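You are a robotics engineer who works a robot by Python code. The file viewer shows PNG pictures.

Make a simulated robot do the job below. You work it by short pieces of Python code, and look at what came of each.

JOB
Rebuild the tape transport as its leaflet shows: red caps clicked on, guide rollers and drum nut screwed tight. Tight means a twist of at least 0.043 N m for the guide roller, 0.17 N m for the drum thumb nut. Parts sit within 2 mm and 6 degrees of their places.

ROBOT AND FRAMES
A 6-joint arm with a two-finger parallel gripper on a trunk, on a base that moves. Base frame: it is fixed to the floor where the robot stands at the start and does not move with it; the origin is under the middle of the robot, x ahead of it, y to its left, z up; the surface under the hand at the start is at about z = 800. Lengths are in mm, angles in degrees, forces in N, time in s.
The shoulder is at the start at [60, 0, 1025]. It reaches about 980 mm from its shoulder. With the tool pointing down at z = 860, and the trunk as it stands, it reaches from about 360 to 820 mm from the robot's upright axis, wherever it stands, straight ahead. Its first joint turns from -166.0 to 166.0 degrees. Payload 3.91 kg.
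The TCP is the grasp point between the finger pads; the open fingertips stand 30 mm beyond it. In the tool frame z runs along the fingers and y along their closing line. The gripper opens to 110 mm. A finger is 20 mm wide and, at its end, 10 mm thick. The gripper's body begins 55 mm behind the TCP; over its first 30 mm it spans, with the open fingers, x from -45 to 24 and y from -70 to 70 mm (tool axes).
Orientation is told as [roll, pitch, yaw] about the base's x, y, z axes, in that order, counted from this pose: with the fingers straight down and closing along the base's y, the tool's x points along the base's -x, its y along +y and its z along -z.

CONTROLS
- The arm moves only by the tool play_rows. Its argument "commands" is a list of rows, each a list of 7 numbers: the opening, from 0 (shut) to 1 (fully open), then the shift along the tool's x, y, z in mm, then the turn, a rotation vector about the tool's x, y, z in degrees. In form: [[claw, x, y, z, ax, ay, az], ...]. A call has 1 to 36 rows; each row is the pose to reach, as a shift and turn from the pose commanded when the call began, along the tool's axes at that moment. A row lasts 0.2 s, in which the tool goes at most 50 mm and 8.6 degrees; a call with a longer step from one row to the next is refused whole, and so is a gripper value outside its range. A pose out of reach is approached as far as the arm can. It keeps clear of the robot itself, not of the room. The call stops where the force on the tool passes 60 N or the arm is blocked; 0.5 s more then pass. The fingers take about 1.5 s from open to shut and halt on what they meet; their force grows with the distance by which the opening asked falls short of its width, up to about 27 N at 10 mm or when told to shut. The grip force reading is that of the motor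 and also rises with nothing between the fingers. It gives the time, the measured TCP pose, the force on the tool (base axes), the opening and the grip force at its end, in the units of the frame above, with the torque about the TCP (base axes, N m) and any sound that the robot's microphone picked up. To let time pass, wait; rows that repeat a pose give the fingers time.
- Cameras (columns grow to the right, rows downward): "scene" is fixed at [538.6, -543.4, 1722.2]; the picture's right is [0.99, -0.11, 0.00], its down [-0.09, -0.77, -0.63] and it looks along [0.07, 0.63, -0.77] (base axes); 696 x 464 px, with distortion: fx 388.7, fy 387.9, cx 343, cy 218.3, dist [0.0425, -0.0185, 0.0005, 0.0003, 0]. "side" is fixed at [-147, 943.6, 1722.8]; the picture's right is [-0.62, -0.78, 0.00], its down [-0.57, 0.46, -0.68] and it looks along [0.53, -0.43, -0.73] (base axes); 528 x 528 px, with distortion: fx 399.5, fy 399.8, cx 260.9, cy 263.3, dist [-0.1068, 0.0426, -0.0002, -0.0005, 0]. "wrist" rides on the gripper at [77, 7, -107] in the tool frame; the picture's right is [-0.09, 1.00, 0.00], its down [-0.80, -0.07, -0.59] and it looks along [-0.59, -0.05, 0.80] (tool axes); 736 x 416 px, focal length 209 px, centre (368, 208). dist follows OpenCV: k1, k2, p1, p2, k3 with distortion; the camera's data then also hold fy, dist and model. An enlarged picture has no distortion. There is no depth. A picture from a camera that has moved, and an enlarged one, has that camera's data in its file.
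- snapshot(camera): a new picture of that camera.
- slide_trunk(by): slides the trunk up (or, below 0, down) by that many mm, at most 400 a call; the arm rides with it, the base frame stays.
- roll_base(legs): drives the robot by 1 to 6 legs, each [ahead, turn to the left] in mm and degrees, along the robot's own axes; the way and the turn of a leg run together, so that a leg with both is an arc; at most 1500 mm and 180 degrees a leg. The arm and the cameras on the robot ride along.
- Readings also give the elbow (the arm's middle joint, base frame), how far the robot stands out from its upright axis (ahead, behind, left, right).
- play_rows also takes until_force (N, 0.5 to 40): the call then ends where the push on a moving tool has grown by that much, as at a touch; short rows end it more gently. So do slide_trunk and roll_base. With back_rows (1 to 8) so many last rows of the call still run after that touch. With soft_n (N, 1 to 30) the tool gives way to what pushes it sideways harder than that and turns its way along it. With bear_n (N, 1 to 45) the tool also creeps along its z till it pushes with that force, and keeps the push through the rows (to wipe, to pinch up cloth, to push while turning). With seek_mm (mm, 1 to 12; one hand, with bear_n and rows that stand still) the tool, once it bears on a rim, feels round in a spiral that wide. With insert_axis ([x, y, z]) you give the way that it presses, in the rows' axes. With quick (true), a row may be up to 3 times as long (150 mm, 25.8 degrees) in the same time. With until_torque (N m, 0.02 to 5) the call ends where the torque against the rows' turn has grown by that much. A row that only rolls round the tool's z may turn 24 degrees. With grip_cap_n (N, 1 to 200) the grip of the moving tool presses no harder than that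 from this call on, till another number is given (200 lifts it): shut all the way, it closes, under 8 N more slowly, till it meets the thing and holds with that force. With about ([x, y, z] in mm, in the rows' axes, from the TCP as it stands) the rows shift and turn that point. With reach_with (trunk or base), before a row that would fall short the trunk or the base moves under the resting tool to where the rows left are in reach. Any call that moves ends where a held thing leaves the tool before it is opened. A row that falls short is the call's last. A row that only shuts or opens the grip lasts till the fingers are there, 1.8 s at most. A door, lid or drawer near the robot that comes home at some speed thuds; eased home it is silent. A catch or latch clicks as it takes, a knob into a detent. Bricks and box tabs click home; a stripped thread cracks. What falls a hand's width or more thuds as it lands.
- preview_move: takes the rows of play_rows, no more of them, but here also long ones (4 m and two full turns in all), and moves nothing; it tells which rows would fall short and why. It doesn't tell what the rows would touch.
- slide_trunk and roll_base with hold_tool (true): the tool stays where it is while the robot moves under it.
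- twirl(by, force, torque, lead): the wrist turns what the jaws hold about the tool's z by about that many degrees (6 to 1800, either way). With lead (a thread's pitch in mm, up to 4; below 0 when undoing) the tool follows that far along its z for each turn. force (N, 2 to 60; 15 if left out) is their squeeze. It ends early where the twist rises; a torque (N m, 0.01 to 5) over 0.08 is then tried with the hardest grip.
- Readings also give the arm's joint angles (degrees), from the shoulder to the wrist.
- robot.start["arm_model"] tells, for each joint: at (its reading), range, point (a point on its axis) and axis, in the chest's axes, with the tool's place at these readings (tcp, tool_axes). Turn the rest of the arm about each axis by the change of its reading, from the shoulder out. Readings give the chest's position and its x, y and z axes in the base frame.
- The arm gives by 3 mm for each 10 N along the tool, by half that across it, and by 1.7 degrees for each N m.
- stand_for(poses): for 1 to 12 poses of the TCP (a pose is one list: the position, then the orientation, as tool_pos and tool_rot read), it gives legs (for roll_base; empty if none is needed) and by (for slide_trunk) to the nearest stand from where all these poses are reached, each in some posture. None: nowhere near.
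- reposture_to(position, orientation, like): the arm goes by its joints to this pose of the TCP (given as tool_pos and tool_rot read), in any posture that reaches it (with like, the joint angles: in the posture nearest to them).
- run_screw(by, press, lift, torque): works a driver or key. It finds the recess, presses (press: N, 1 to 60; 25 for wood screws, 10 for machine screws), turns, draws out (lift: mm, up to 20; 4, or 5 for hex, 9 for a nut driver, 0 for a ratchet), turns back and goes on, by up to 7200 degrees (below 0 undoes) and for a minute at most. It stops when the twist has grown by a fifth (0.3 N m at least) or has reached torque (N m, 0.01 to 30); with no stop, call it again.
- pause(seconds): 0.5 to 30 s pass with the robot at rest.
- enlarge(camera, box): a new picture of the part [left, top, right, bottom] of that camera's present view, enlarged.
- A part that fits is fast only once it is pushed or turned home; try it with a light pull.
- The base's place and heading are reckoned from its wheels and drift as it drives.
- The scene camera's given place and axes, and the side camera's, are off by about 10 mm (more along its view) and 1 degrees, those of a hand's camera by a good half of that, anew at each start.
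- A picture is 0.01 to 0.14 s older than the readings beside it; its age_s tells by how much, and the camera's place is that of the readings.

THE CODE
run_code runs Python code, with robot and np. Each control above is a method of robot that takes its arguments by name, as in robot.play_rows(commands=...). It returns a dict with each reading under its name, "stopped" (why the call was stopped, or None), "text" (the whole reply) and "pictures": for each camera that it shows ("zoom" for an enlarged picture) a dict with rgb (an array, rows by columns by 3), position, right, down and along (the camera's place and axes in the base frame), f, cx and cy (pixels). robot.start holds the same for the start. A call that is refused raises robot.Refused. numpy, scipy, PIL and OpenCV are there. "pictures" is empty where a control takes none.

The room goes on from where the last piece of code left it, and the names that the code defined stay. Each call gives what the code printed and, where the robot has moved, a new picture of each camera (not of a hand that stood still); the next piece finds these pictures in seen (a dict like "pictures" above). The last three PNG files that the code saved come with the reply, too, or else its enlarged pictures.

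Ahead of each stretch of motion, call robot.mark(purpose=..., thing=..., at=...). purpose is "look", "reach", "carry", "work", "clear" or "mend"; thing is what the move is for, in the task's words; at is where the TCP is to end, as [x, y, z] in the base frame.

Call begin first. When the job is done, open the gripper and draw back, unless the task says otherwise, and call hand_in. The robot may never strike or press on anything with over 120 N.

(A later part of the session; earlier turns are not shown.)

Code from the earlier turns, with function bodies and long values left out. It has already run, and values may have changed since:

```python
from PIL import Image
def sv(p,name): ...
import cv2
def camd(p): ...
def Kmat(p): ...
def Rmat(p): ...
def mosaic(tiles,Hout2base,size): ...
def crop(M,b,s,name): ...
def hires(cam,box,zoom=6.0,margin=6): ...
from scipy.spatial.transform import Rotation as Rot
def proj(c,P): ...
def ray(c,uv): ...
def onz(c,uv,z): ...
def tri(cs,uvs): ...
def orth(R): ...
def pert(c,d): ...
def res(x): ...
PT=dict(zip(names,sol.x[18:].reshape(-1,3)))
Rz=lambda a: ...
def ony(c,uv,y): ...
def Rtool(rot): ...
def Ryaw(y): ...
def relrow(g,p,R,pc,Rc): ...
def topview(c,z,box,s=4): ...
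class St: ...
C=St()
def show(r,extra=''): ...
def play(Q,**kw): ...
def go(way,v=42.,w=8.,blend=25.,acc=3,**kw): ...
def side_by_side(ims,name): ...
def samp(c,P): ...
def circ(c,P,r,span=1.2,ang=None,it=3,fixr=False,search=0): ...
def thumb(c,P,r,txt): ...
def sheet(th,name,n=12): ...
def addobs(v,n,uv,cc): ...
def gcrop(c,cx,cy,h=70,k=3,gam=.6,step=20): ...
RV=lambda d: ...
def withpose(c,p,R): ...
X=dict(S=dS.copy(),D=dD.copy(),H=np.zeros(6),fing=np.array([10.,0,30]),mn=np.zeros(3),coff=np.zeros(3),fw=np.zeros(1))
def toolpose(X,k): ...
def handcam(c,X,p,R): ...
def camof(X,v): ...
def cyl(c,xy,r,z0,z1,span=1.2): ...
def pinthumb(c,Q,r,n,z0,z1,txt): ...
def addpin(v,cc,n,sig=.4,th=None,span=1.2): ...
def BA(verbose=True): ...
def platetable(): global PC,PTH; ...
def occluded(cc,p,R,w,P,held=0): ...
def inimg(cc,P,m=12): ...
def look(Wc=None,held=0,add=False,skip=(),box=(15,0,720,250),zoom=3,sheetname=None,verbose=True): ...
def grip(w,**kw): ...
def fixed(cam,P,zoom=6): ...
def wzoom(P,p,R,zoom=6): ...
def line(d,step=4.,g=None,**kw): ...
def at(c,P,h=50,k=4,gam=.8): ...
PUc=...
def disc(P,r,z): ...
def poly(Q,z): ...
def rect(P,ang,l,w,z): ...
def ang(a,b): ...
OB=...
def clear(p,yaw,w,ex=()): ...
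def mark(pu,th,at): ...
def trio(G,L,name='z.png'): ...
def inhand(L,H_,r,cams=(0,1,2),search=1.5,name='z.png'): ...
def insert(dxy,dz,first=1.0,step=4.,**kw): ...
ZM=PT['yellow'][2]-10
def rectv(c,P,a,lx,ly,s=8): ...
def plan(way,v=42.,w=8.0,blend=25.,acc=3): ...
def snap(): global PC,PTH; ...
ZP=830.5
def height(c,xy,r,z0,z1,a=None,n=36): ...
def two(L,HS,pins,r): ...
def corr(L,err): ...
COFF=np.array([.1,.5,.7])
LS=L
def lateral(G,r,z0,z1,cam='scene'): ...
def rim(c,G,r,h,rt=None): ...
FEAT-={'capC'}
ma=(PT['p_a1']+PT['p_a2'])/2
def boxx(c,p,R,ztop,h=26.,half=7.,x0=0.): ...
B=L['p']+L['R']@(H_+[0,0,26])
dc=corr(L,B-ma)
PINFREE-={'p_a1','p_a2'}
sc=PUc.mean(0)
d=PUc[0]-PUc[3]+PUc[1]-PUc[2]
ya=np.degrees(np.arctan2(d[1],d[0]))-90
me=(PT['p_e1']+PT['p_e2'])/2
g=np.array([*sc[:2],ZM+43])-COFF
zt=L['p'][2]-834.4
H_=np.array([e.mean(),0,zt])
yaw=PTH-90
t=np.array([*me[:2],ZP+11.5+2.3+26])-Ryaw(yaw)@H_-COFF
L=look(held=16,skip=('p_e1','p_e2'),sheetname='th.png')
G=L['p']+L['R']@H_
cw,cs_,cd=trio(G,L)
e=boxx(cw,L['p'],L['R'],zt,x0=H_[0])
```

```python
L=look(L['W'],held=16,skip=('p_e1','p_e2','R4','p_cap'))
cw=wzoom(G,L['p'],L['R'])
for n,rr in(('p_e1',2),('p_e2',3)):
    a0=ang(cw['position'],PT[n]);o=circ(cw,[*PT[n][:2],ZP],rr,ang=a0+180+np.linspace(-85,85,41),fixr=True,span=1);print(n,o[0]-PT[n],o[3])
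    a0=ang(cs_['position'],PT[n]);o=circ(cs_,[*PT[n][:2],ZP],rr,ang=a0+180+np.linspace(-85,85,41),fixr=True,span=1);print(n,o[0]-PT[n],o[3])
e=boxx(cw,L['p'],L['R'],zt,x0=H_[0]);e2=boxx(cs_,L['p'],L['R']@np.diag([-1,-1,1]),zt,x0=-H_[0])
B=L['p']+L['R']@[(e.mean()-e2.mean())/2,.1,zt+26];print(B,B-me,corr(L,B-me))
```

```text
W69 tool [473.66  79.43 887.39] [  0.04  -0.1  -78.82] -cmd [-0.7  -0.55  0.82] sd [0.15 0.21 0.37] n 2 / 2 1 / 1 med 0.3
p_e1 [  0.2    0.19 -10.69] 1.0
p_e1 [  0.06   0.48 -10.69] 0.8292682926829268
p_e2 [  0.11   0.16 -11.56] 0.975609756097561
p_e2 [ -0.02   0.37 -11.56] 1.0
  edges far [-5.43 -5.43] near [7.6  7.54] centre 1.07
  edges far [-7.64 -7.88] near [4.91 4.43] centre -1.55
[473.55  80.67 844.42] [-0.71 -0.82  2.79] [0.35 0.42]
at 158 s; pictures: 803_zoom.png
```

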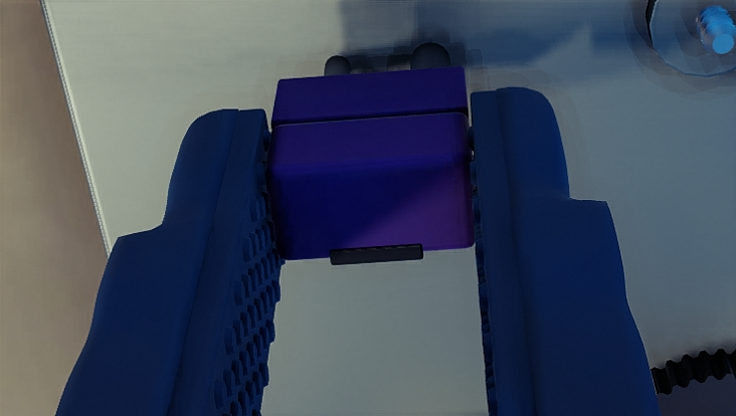

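```python
r=insert((.45,.7),B[2]-ZP+.5,until_force=10,step=3.5)
L=look(held=16,skip=('p_e1','p_e2','R4','p_cap'));G=L['p']+L['R']@H_;print(G,me);_=trio(G,L)
```

```text
t 159.4 pos [475.8, 81.9, 873.9] rot [0.0, -0.1, -78.6] cmd [474.81  80.68 872.15] -79.1 F [0.2, -0.2, -1.1] T [0.02, -0.01, -0.03] w 25.4 26.7 stop: None
W70 tool [474.69  80.53 872.87] [ -0.05  -0.1  -78.84] -cmd [-0.12 -0.14  0.71] sd [0.13 0.2  0.34] n 2 / 2 1 / 1 med 0.24
[474.49  81.51 855.89] [474.27  81.49 841.63]
at 159 s; pictures: scene, wrist, side, z.png
```

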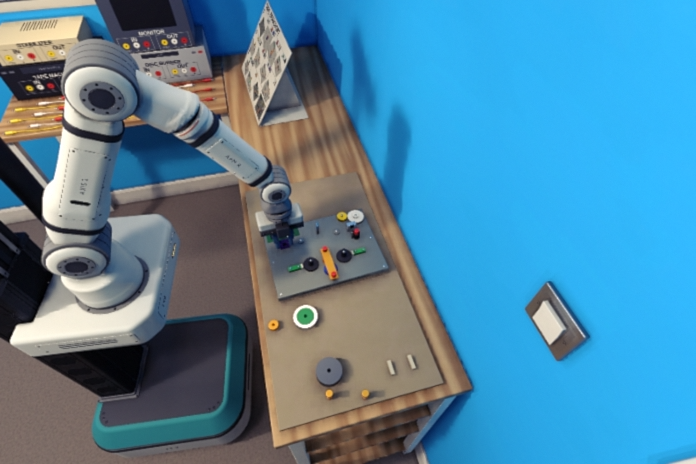

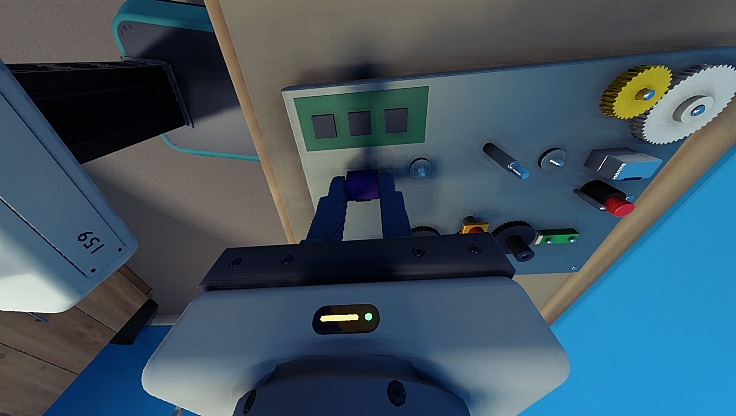

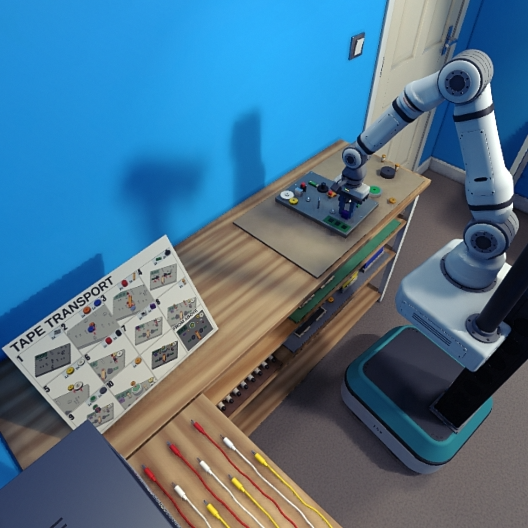

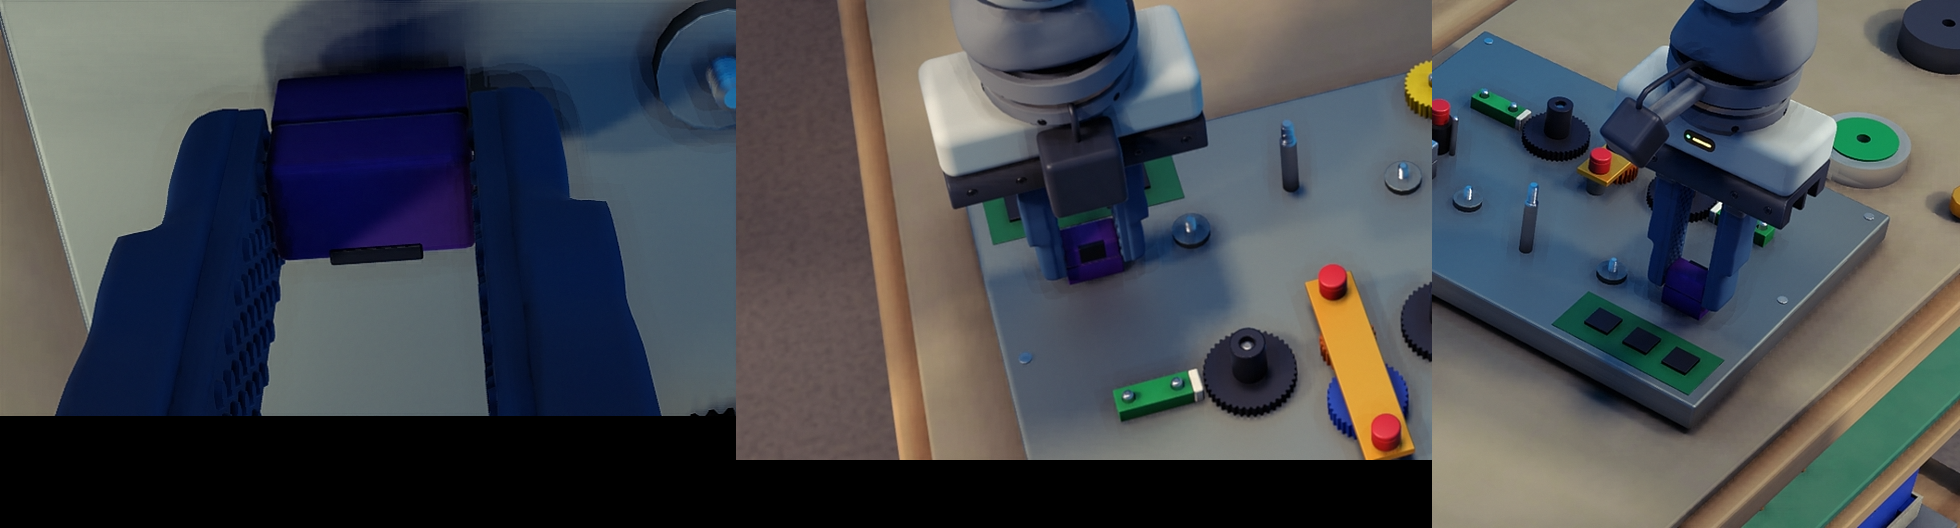

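```python
def sidev(c,P,z0,z1,w=12,s=20):
    d=np.array([P[0],P[1],0])-c['position'];d[2]=0;d/=np.linalg.norm(d);n=np.array([d[1],-d[0],0])
    zs=np.arange(z1,z0,-1/s);t=np.arange(-w,w,1/s)
    im=samp(c,np.array([P[0],P[1],0])+zs[:,None,None]*np.array([0,0,1.])+t[None,:,None]*n).clip(0,255).astype(np.uint8)
    for z in range(int(np.ceil(z0)),int(z1),2): cv2.putText(im,str(z),(0,int((z1-z)*s)+4),0,.35,(255,255,0));cv2.line(im,(26,int((z1-z)*s)),(34,int((z1-z)*s)),(255,255,0))
    return im
ims=[sidev(wzoom([*PT[n][:2],z],L['p'],L['R']),PT[n],z-12,z+12,8) for n,z in(('sR',838),('sL',838),('p_drum',872))]
ims+=[sidev(fixed('side',[*PT[n][:2],z]),PT[n],z-12,z+12,8) for n,z in(('sR',838),('p_drum',872))]
Image.fromarray(np.hstack(ims)).save('f.png')
Image.fromarray(np.hstack([sidev(c,PT['gB'],802,846,12,14) for c in(fixed('side',PT['gB']),fixed('scene',PT['gB']),LS['cam'],camof(X,'W2'))])).save('th.png')
```

```text
at 159 s; pictures: f.png, th.png
```

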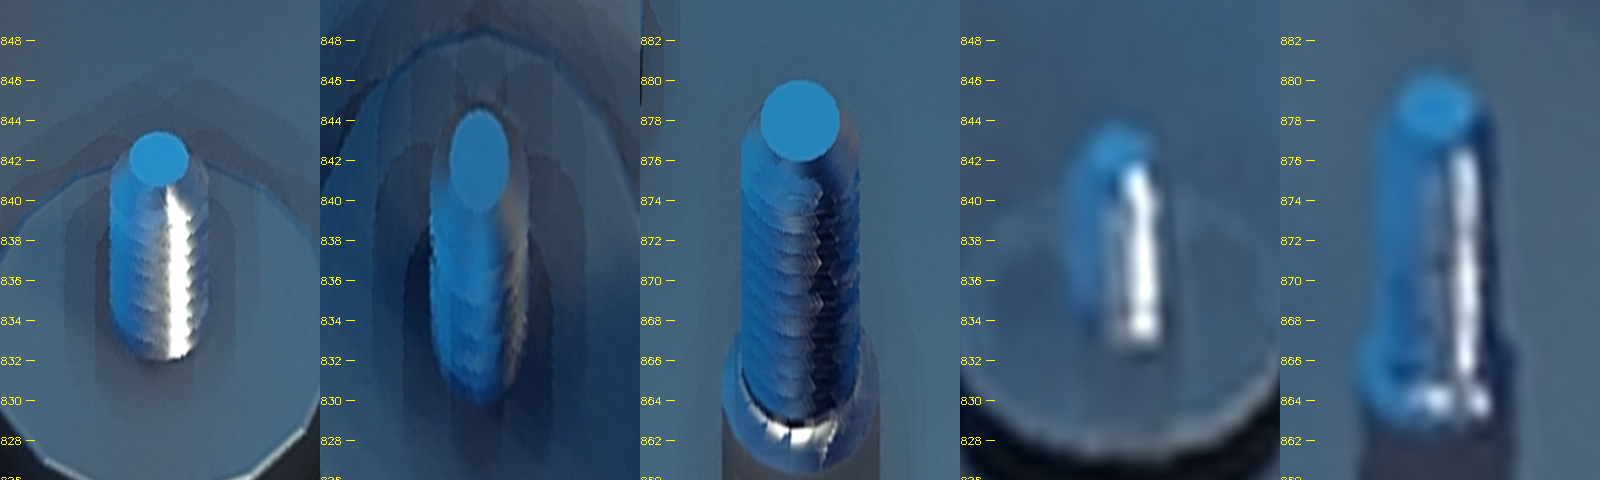

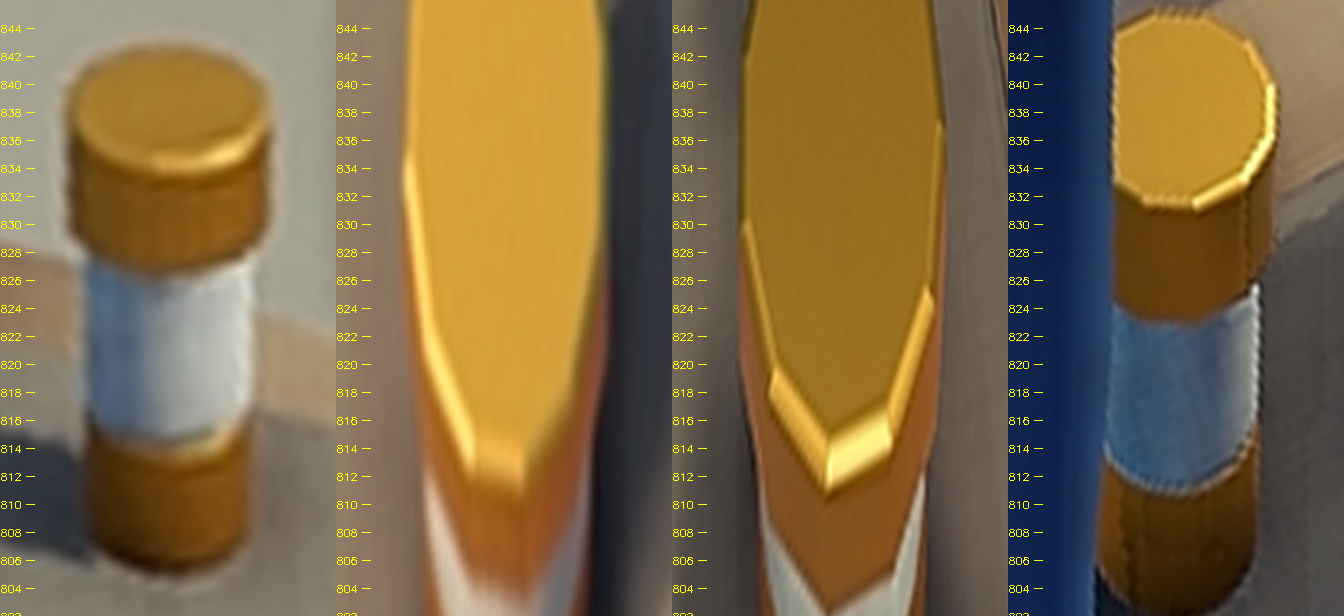

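```python
PINFREE-={'p_e1','p_e2','p_cap'};OB['purple']=rect(me,PTH,26,15,ZP+26)
mark('clear','purple head',[C.p[0],C.p[1],920])
r=grip(34)
yaw=PTH-90
g=np.array([*PT['gA'][:2],838.4-9+30])-[.6,.5,.6]
print(clear(g,yaw,24,['gA']))
mark('reach','guide roller',g)
r=go([(C.p[0],C.p[1],930,yaw,34),(g[0],g[1],920,yaw,24),(*g,yaw,24)],blend=22)
L=look(sheetname='th.png')
cw,cs_,cd=trio(PT['gA'],L)
print('map',L['R'].T@(PT['gA']-L['p']))
o=circ(cw,PT['gA'],7.0,search=1.5);print(o,L['R'].T@(o[0]-L['p']))
```

```text
t 160.2 pos [475.9, 82.0, 873.7] rot [0.0, -0.1, -79.2] cmd [474.81  80.68 872.15] -79.1 F [0.0, -0.2, 0.3] T [0.0, -0.01, -0.02] w 34.1 0.1 stop: None
   > mean force: [-0.17, -0.1, 0.37]
[(8.8, 'ldrum'), (45.7, 'gB'), (244.9, 'plate')]
 t 164.1 pos [559.5, -312.8, 859.8] rot [0.1, 0.1, -78.9] cmd [ 558.79 -314.45  858.8 ] -79.1 F [0.3, 0.0, 0.3] T [-0.01, 0.0, 0.02] w 24.5 0.1 stop: None
W71 tool [ 559.4  -314.62  859.84] [  0.09   0.07 -79.  ] -cmd [ 0.61 -0.17  1.04] sd [0.1  0.1  0.22] n 3 / 3 0 / 0 med 0.57
map [ 0.63  0.09 21.41]
(array([ 559.53, -313.91,  838.43]), np.float64(7.343837078941043), np.float64(0.03866824172238208), np.float64(0.9583333333333334)) [ 0.64  0.23 21.41]
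at 164 s; pictures: scene, wrist, side, th.png, z.png
```

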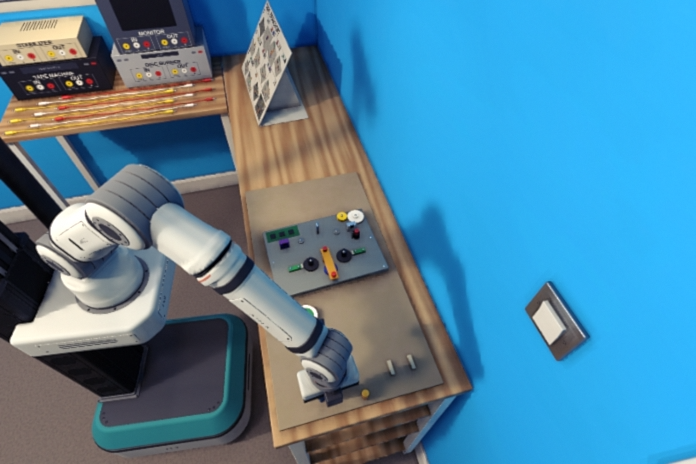

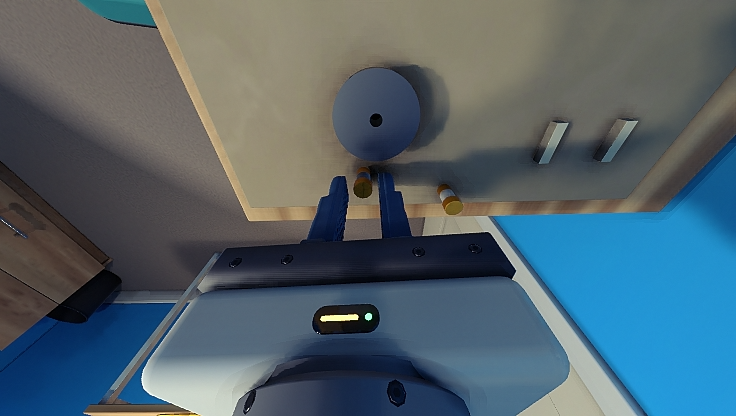

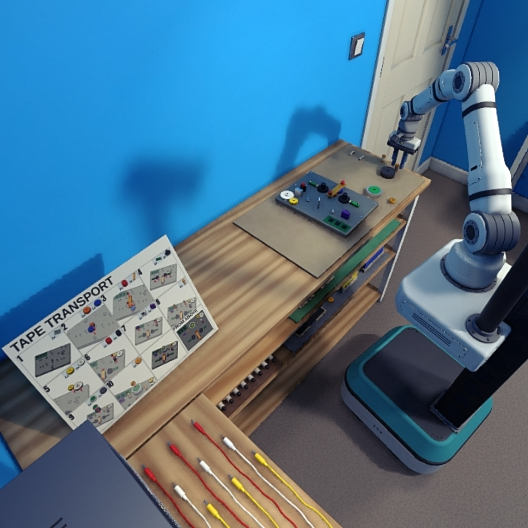

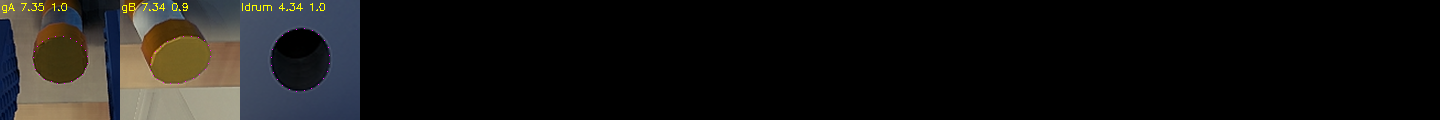

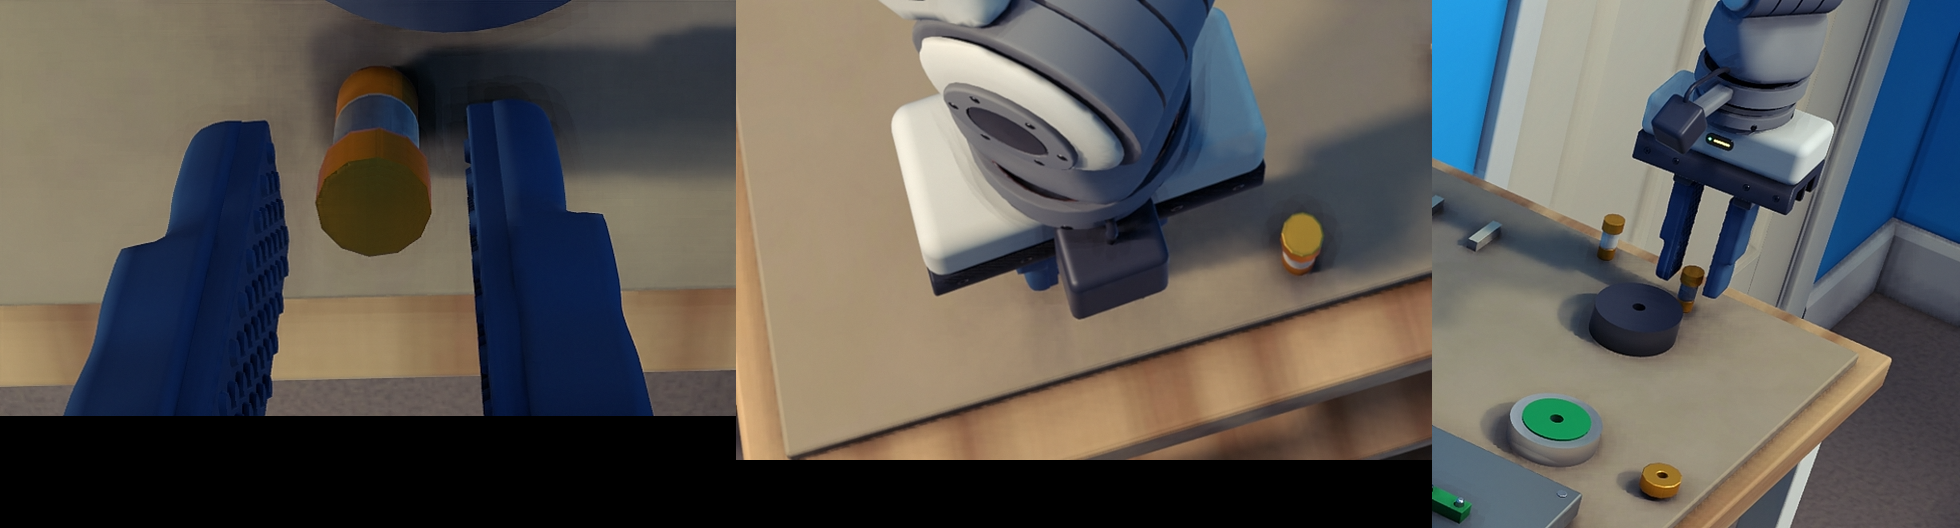

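```python
r=play(np.array([[*(C.p+Ryaw(yaw)@[.45,.15,0]),C.yaw,20.]]));r=grip(4)
FEAT-={'gA'};OB.pop('gA')
L=look(held=9);cw=wzoom(PT['gA'],L['p'],L['R']);G=rim(cw,PT['gA'],6.0,30,7.25);H_=L['R'].T@(G-L['p']);print(H_)
pin=PT['sL'];mark('carry','guide roller',[pin[0],pin[1],890])
t=np.array([*pin[:2],842+2.3+30])-Ryaw(yaw)@H_-[-.3,.3,.7]
r=go([(C.p[0],C.p[1],945,yaw,C.g),(t[0],t[1],948,yaw,C.g),(*t,yaw,C.g)],blend=25)
L=look(held=9,skip=('sL','R4'),sheetname='th.png')
G=L['p']+L['R']@H_;cw,cs_,cd=trio(G-[0,0,15],L)
G2=rim(cw,G,6.0,30,7.25);print(G,G2,L['R'].T@(G2-L['p']),'pin',pin,corr(L,G2-pin))
sheet([lateral(G,6,G[2]-29,G[2]-22,c) for c in('scene','side')],'f.png',2)
```

```text
t 165.3 pos [559.9, -313.7, 859.3] rot [0.1, 0.1, -78.9] cmd [ 558.85 -313.98  858.8 ] -79.1 F [0.5, -0.2, 0.6] T [-0.02, 0.0, -0.02] w 13.9 24.4 stop: None
   > mean force: [0.07, -0.18, 0.13]
W72 tool [ 560.15 -313.79  858.94] [  0.09   0.03 -78.98] -cmd [1.29 0.19 0.14] sd [0.09 0.11 0.25] n 2 / 2 0 / 0 med 0.16
  rim [ 560.3  -313.83  838.43] 1.0 [ 559.96 -314.    808.43] 0.9
[-0.13 -0.07 20.51]
 t 169.2 pos [522.3, 93.6, 896.2] rot [0.1, 0.1, -78.9] cmd [520.76  95.32 894.11] -79.1 F [-0.3, -0.2, -0.3] T [-0.02, -0.02, 0.04] w 13.9 24.1 stop: None
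W73 tool [521.17  94.51 895.32] [ -0.1   -0.01 -78.95] -cmd [ 0.4  -0.82  1.21] sd [0.22 0.17 0.21] n 2 / 2 1 / 1 med 0.32
  rim [521.23  94.44 874.81] 1.0 [520.78  94.2  844.81] 1.0
[521.09  94.35 874.81] [521.01  94.32 874.81] [-0.15 -0.16 20.51] pin [520.42  95.48 833.75] [-0.45  0.64]
scene lateral 0.29 along [-1.   -0.05  0.  ] r 6.06 q 3
side lateral -0.28 along [0.78 0.62 0.  ] r 5.94 q 8
at 169 s; pictures: scene, wrist, side, th.png, z.png, f.png
```

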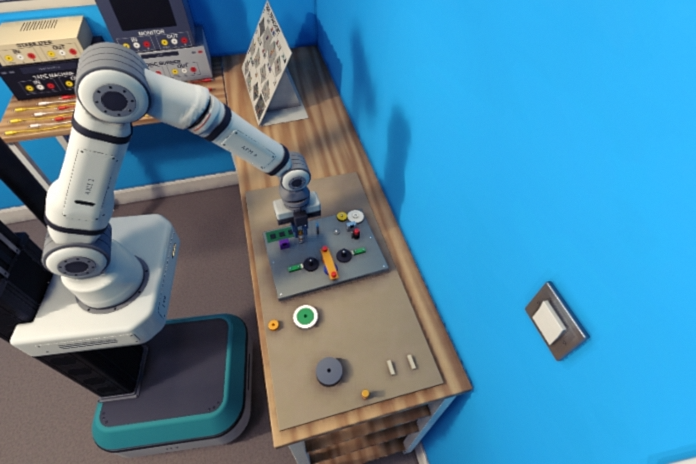

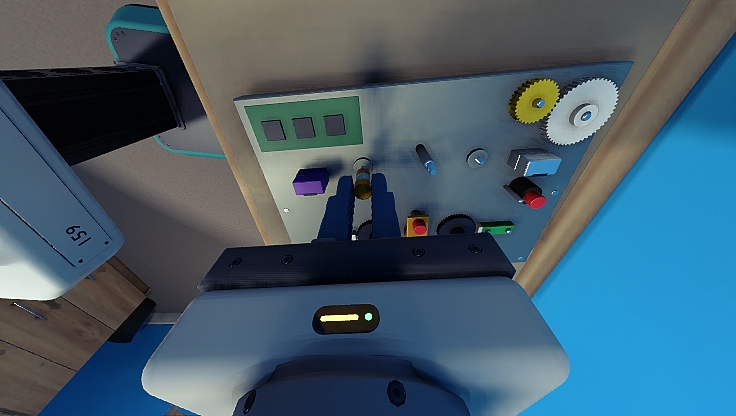

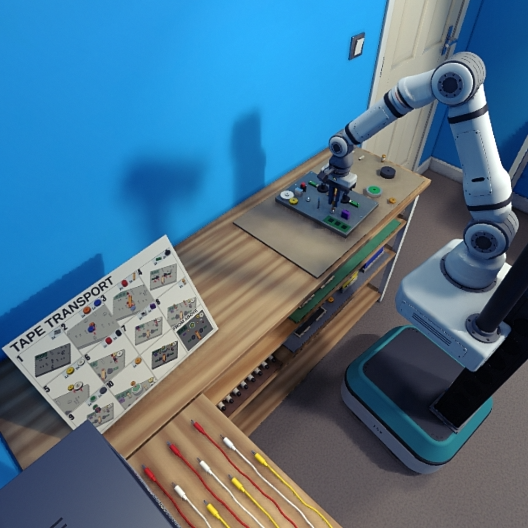

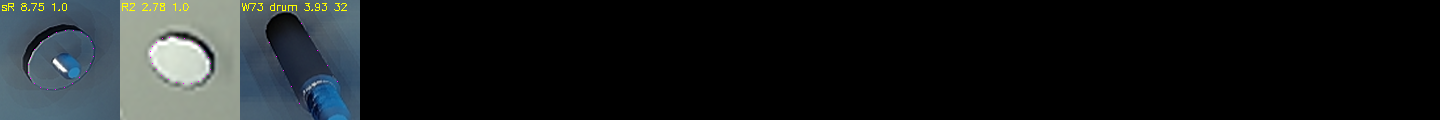

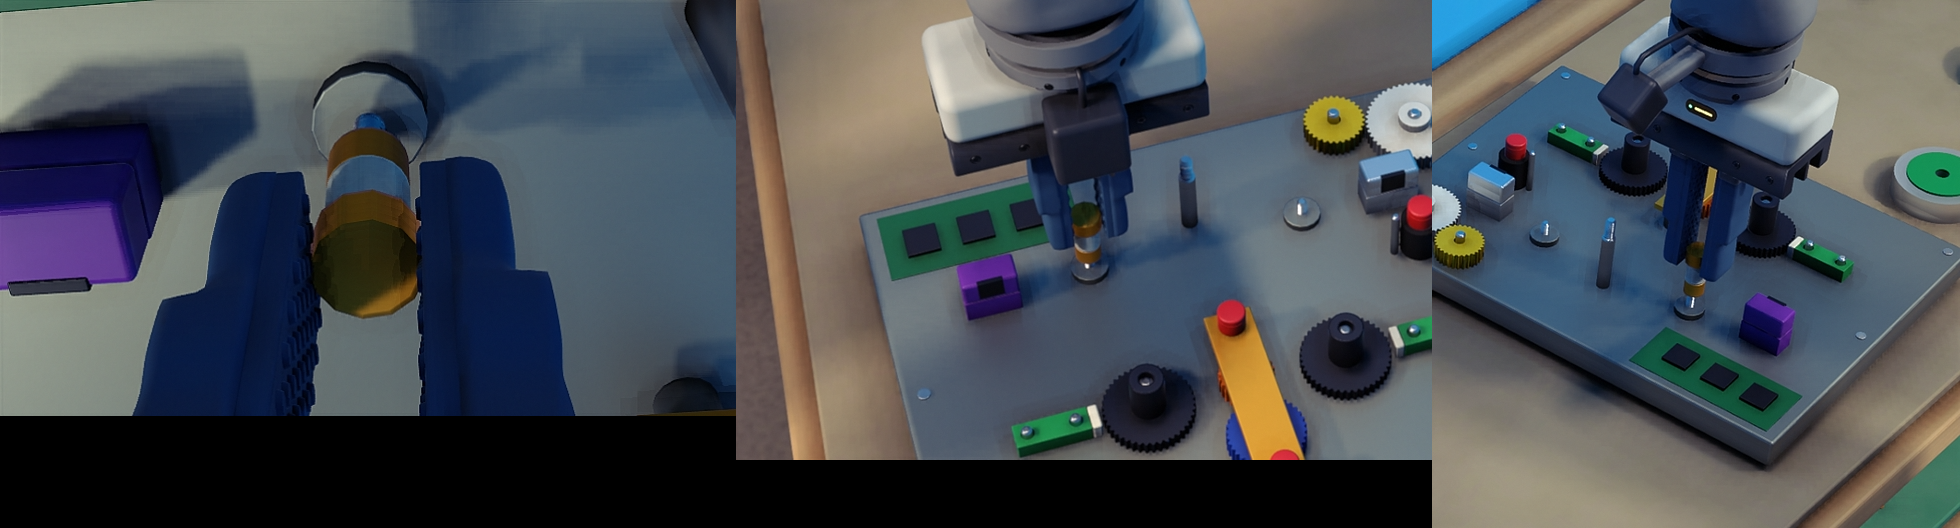

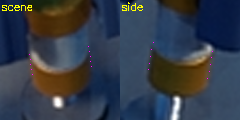

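```python
H_=np.array([-.15,-.1,20.5]);z0=L['p'][2]-C.p[2]
r=insert((-.25,.85),11,until_force=3,step=1.5)
L=look(held=9,skip=('sL','R4'))
G=L['p']+L['R']@H_;cw,cs_,cd=trio(G-[0,0,15],L)
G2=rim(cw,G,6.0,30,7.25);print(G,G2,'pin',pin)
sheet([lateral(G,6,G[2]-29,G[2]-22,c) for c in('scene','side')],'f.png',2)
```

```text
t 171.2 pos [521.7, 97.0, 887.6] rot [0.2, 0.1, -78.9] cmd [520.51  96.17 883.11] -79.1 F [-0.3, 0.1, 1.4] T [0.03, -0.03, -0.02] w 13.9 23.8 stop: stopped in row 7: the force on the tool changed by as much as was asked; the commanded pose now lies on the row's line, as far along as the tool got
   > stopped in row 7: the force on the tool changed by as much as was asked; the commanded pose now lies on the row's line, as far along as the tool got
W74 tool [520.47  95.82 888.01] [ -0.01  -0.01 -78.95] -cmd [-0.04 -0.36  4.9 ] sd [0.23 0.17 0.21] n 2 / 2 1 / 1 med 0.41
  rim [520.59  95.81 867.51] 1.0 [520.48  95.64 837.51] 0.9
[520.4   95.65 867.51] [520.53  95.73 867.51] pin [520.42  95.48 833.75]
scene lateral 0.17 along [-1.   -0.05  0.  ] r 5.82 q 7
side lateral -0.08 along [0.78 0.62 0.  ] r 5.9 q 9
at 171 s; pictures: scene, wrist, side, z.png, f.png
```

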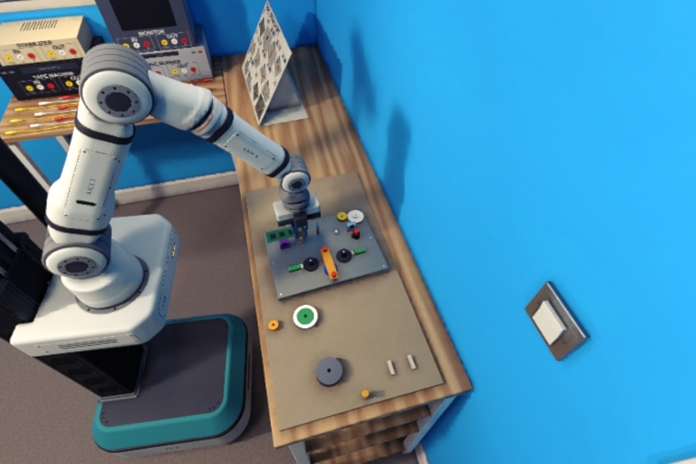

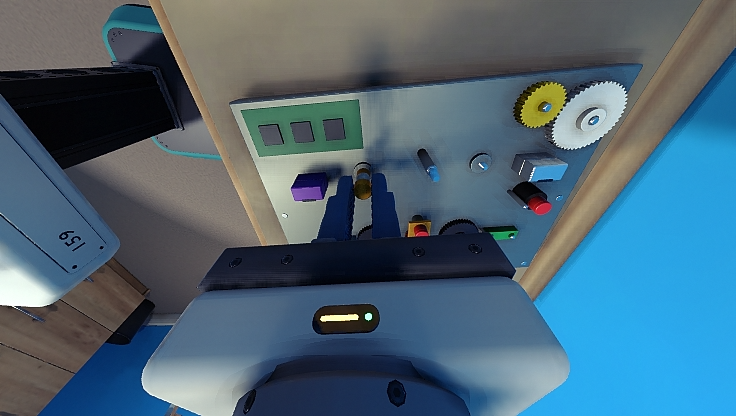

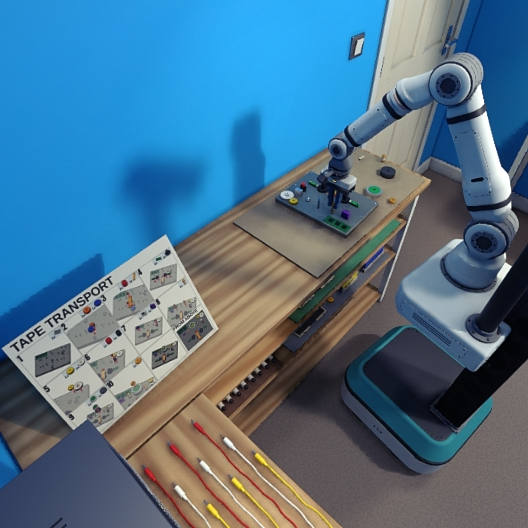

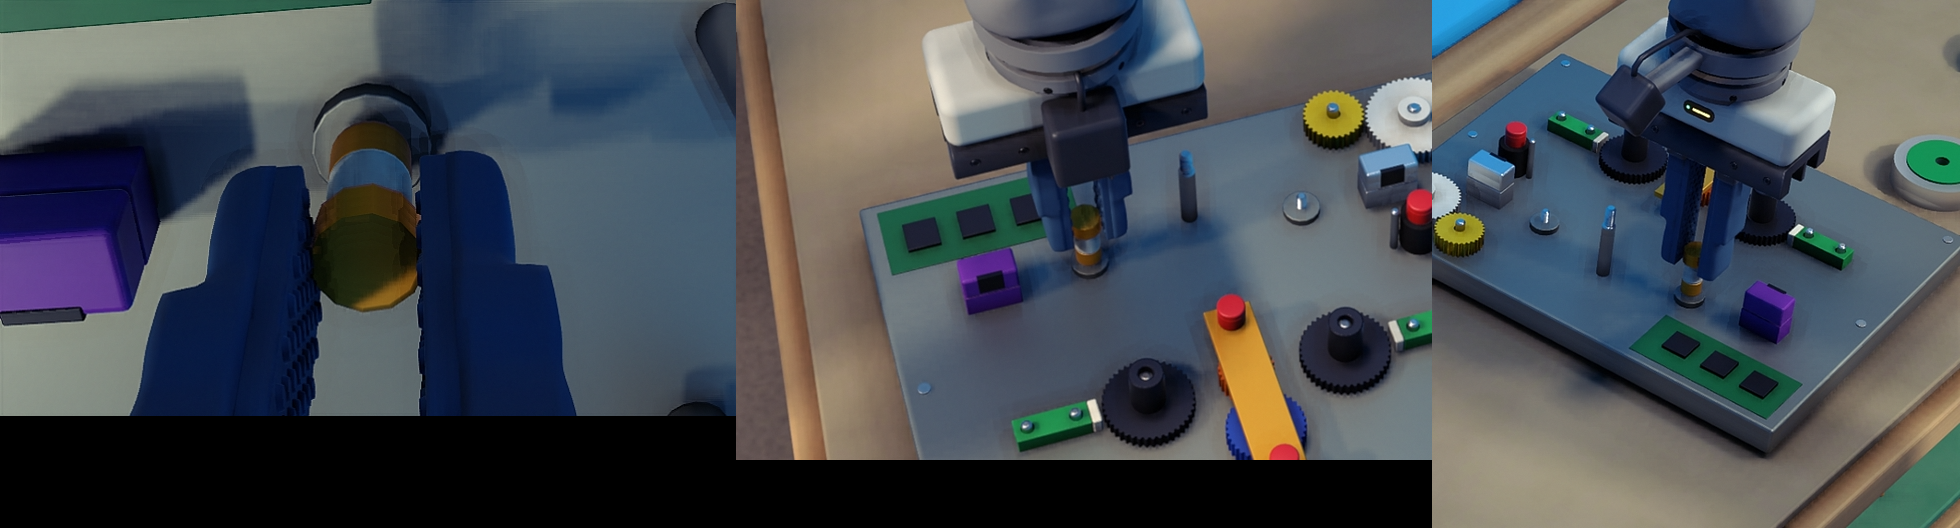

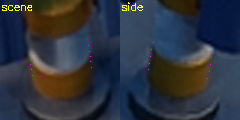

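```python
mark('work','guide roller',[pin[0],pin[1],884])
def sync(r):
    C.last=dict(r);C.last['stopped']='sync';C.yaw=float(r['tool_rot'][2]);C.p=np.array(r['tool_pos'],float);C.g=float(r['gripper_width'])
r=robot.twirl(by=720,torque=0.06,lead=0.8);print(r['text']);sync(r)
L=look(held=9,skip=('sL','R4'))
G=np.array([*pin[:2],866.]);cw,cs_,cd=trio(G-[0,0,15],L)
def topz(c,xy,r,z0,z1): return height(c,xy,r,z0,z1,a=np.linspace(130,230,21))
print('top',[topz(c,pin,7.15,861,870) for c in(cw,cs_,cd)],'bottom',[height(c,pin,5.9,832,840,a=np.linspace(-50,50,21)) for c in(cw,cs_,cd)])
```

```text
clock: 215.8
tool_pos: [522.0, 95.7, 886.2]
tool_rot: [0.0, -0.6, -79.7]
wrist_force: [0.7, 0.1, -0.2]
mean force: [-0.25, 0.02, -0.01]
wrist_torque: [0.01, 0.03, -0.02]
gripper_width: 23.0
gripper_force: 0.1
joint angles: [-11.9, 27.4, 0.0, 115.4, -0.9, 37.3, 92.3]
elbow: [273.8, 47.0, 1364.2]
trunk travel left (down, up): [-450.0, 160.0]
robot x, y, heading: [-2.4, 0.9, -0.2]
stands out: [581.0, 260.0, 263.0, 263.0]
chest position: [1.3, -0.1, 1024.5]
chest axes: [[1.0, 0.0, -0.0001], [0.0, 1.0, 0.0], [0.0001, 0.0, 1.0]]
fingers rolled: 720.0
strokes: 5
W75 tool [520.82  95.17 885.73] [ -0.13  -0.58 -79.71] -cmd [-1.18 -0.53 -0.47] sd [0.2  0.16 0.2 ] n 2 / 2 1 / 1 med 0.31
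top [np.float64(865.55), np.float64(865.6), np.float64(865.05)] bottom [np.float64(835.4), np.float64(835.65), np.float64(835.65)]
at 216 s; pictures: scene, wrist, side, z.png
```

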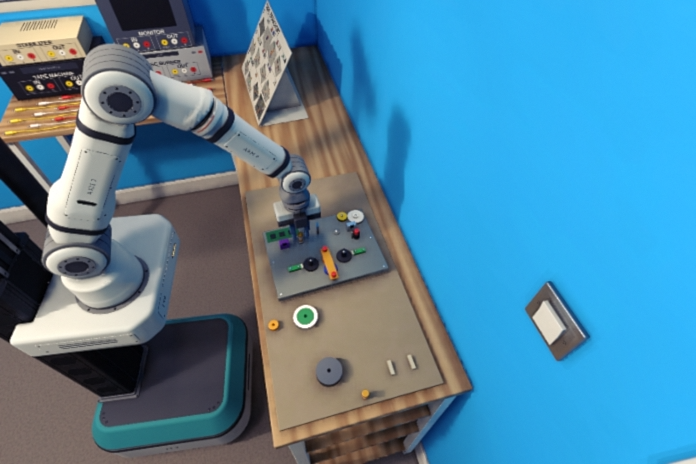

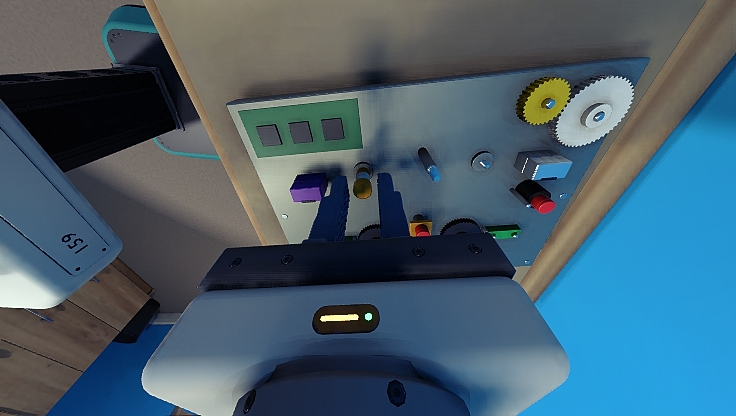

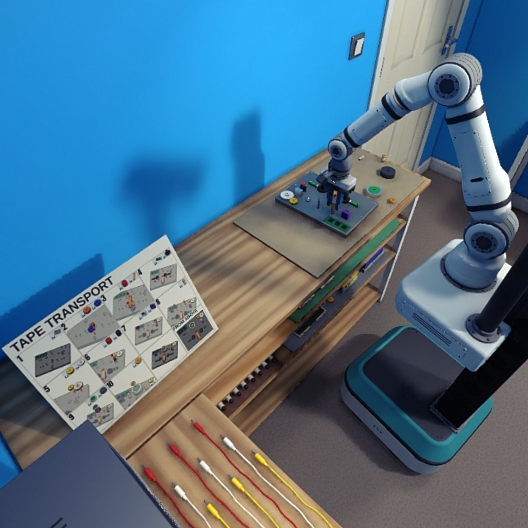

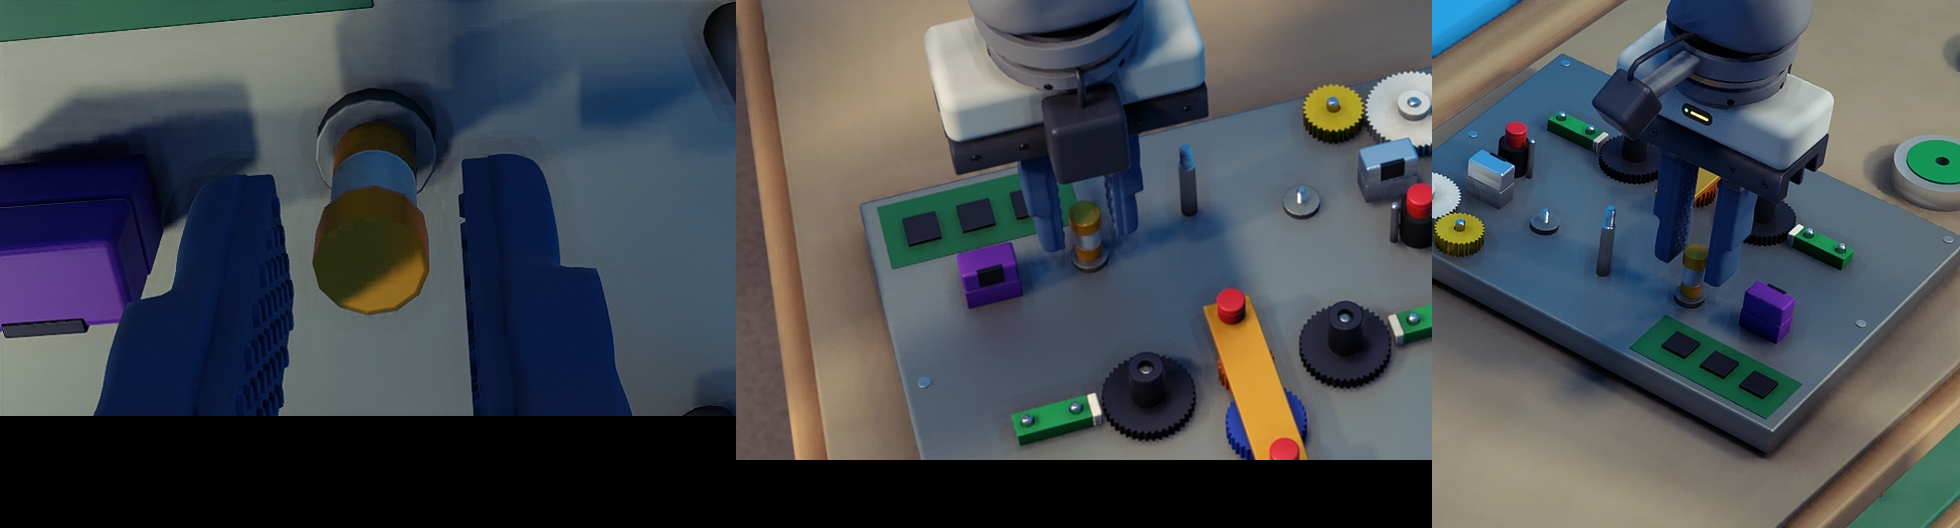

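```python
r=robot.twirl(by=1440,torque=0.06,lead=0.8);print(r['text']);sync(r)
L=look(held=9,skip=('sL','R4'))
G=np.array([*pin[:2],864.]);cw,cs_,cd=trio(G-[0,0,15],L)
print('top',[topz(c,pin,7.15,861,870) for c in(cw,cs_,cd)],'bottom',[height(c,pin,5.9,832,840,a=np.linspace(-50,50,21)) for c in(cw,cs_,cd)])
```

```text
clock: 247.6
tool_pos: [522.3, 96.1, 885.1]
tool_rot: [-0.5, -0.1, -25.0]
wrist_force: [0.9, 1.2, 0.2]
mean force: [-0.13, -0.21, 0.23]
wrist_torque: [-0.01, 0.02, 0.0]
gripper_width: 23.0
gripper_force: 0.1
joint angles: [-12.0, 27.5, 0.0, 115.3, -0.9, 37.4, 37.7]
elbow: [274.3, 45.5, 1361.4]
trunk travel left (down, up): [-450.0, 160.0]
robot x, y, heading: [-2.4, 0.9, -0.2]
stands out: [576.0, 260.0, 263.0, 263.0]
chest position: [1.3, -0.1, 1024.5]
chest axes: [[1.0, 0.0, -0.0001], [0.0, 1.0, 0.0], [0.0001, 0.0, 1.0]]
fingers rolled: 345.0
strokes: 4
stopped: the twist at the wrist rose to the torque asked for
W76 tool [520.92  95.35 884.83] [ -0.55  -0.13 -25.09] -cmd [-1.38 -0.75 -0.27] sd [0.21 0.39 0.58] n 3 / 3 0 / 0 med 0.41
top [np.float64(864.55), np.float64(864.05), np.float64(864.55)] bottom [np.float64(834.5), np.float64(834.75), np.float64(834.65)]
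at 248 s; pictures: scene, wrist, side, z.png
```

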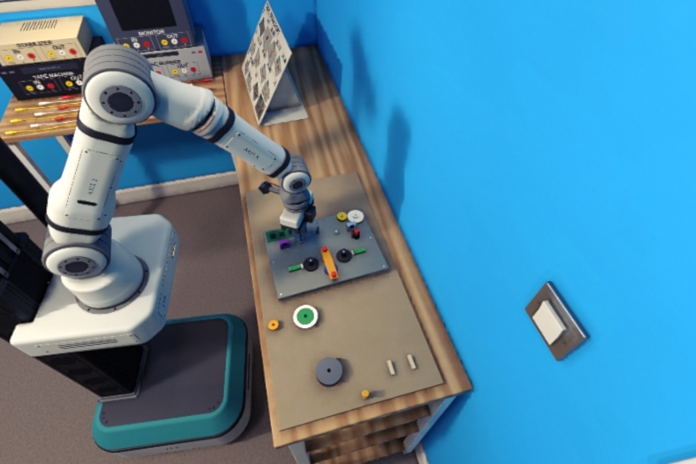

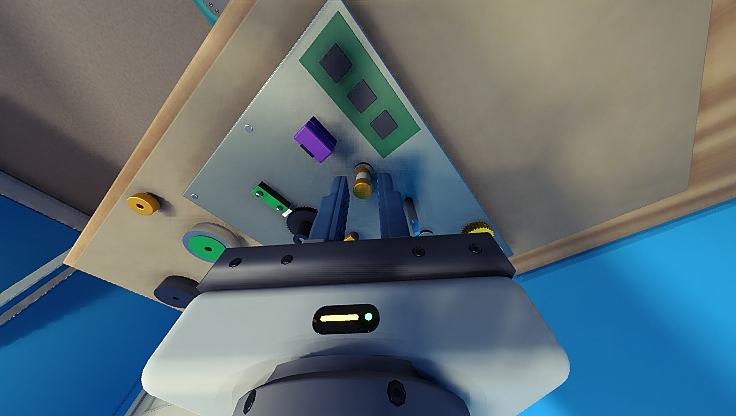

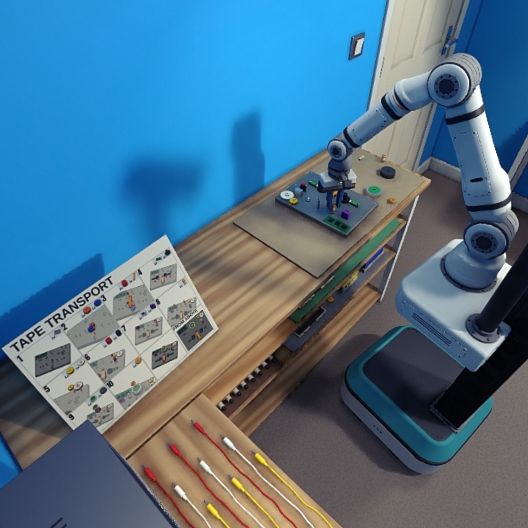

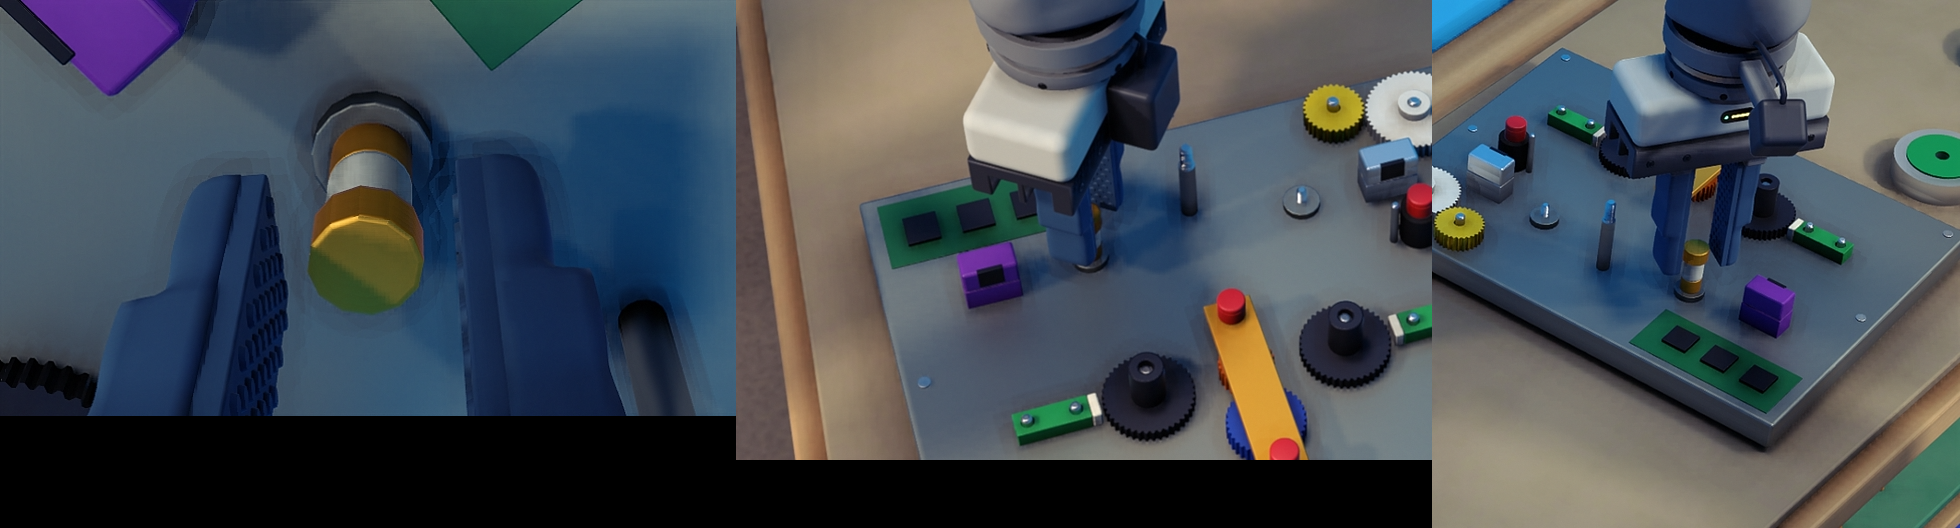

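```python
C.p=np.array([520.7,95.8,884.2]);C.yaw=-25.05;C.g=23.;C.tilt=np.zeros(3)
def play(Q,**kw):
    r=None
    for i in range(0,len(Q),36):
        q=Q[i:i+36];Rc=RV(C.tilt)@Ryaw(C.yaw)
        rows=[]
        for a in q:
            rv=np.array([0,0,-(a[3]-C.yaw)]) if not C.tilt.any() else np.degrees(Rot.from_matrix(Rc.T@Ryaw(a[3])).as_rotvec())
            rows.append([float(np.clip(a[4]/110,0,1))]+[float(b) for b in Rc.T@(a[:3]-C.p)]+[float(b) for b in rv])
        r=robot.play_rows(commands=rows,**kw);C.tilt=np.zeros(3)
        C.p=q[-1,:3].copy();C.yaw=float(q[-1,3]);C.g=float(q[-1,4]);C.last=r
        C.log.append((C.p.copy(),C.yaw,r['tool_pos'],r['tool_rot'],r['stopped']))
        if r['stopped']: break
    return r
def tiltof(R):
    z=-R[:,2];return np.degrees(np.cross([0,0,1.],z))
print(tiltof(L['R']))
FEAT-={'sL'};OB['gL']=disc(pin,7.5,864.5)
yaw=PTH-90
g=np.array([*PT['gB'][:2],838.4-9+30])-[.7,.3,.6]
mark('clear','guide roller',[C.p[0],C.p[1],925]);mark('reach','guide roller',g)
r=go([(C.p[0],C.p[1],935,C.yaw,23),(g[0],g[1],920,yaw,24),(*g,yaw,24)],blend=22)
L=look(sheetname='th.png');print(tiltof(L['R']),r['joint angles'])
cw,cs_,cd=trio(PT['gB'],L)
G=rim(cw,PT['gB'],6.0,30,7.25);print(G,L['R'].T@(G-L['p']))
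c=fixed('side',[*pin[:2],840]);c2=fixed('scene',[*pin[:2],840]);Image.fromarray(np.hstack([sidev(c,pin,824,872,14,12),sidev(c2,pin,816,880,14,9)])).save('f.png')
```

```text
[-0.55  0.12  0.  ]
 t 251.7 pos [638.6, -323.2, 864.4] rot [-0.3, -0.5, -79.0] cmd [ 634.94 -323.06  858.8 ] -79.1 F [0.0, 0.1, 0.5] T [0.01, -0.03, 0.01] w 23.0 0.1 stop: None
W77 tool [ 636.97 -323.1   862.23] [ -0.35  -0.52 -78.99] -cmd [ 2.03 -0.04  3.43] sd [0.37 0.2  0.73] n 1 / 1 0 / 0 med 0.03
[-0.58  0.25  0.  ] [29.0, 51.0, 0.0, 73.4, -0.9, 55.5, 50.5]
  rim [ 634.92 -321.94  838.26] 1.0 [ 634.91 -322.28  808.26] 0.98
[ 634.91 -322.11  838.26] [ 1.59 -1.69 23.97]
at 252 s; pictures: scene, wrist, side, th.png, z.png, f.png
```

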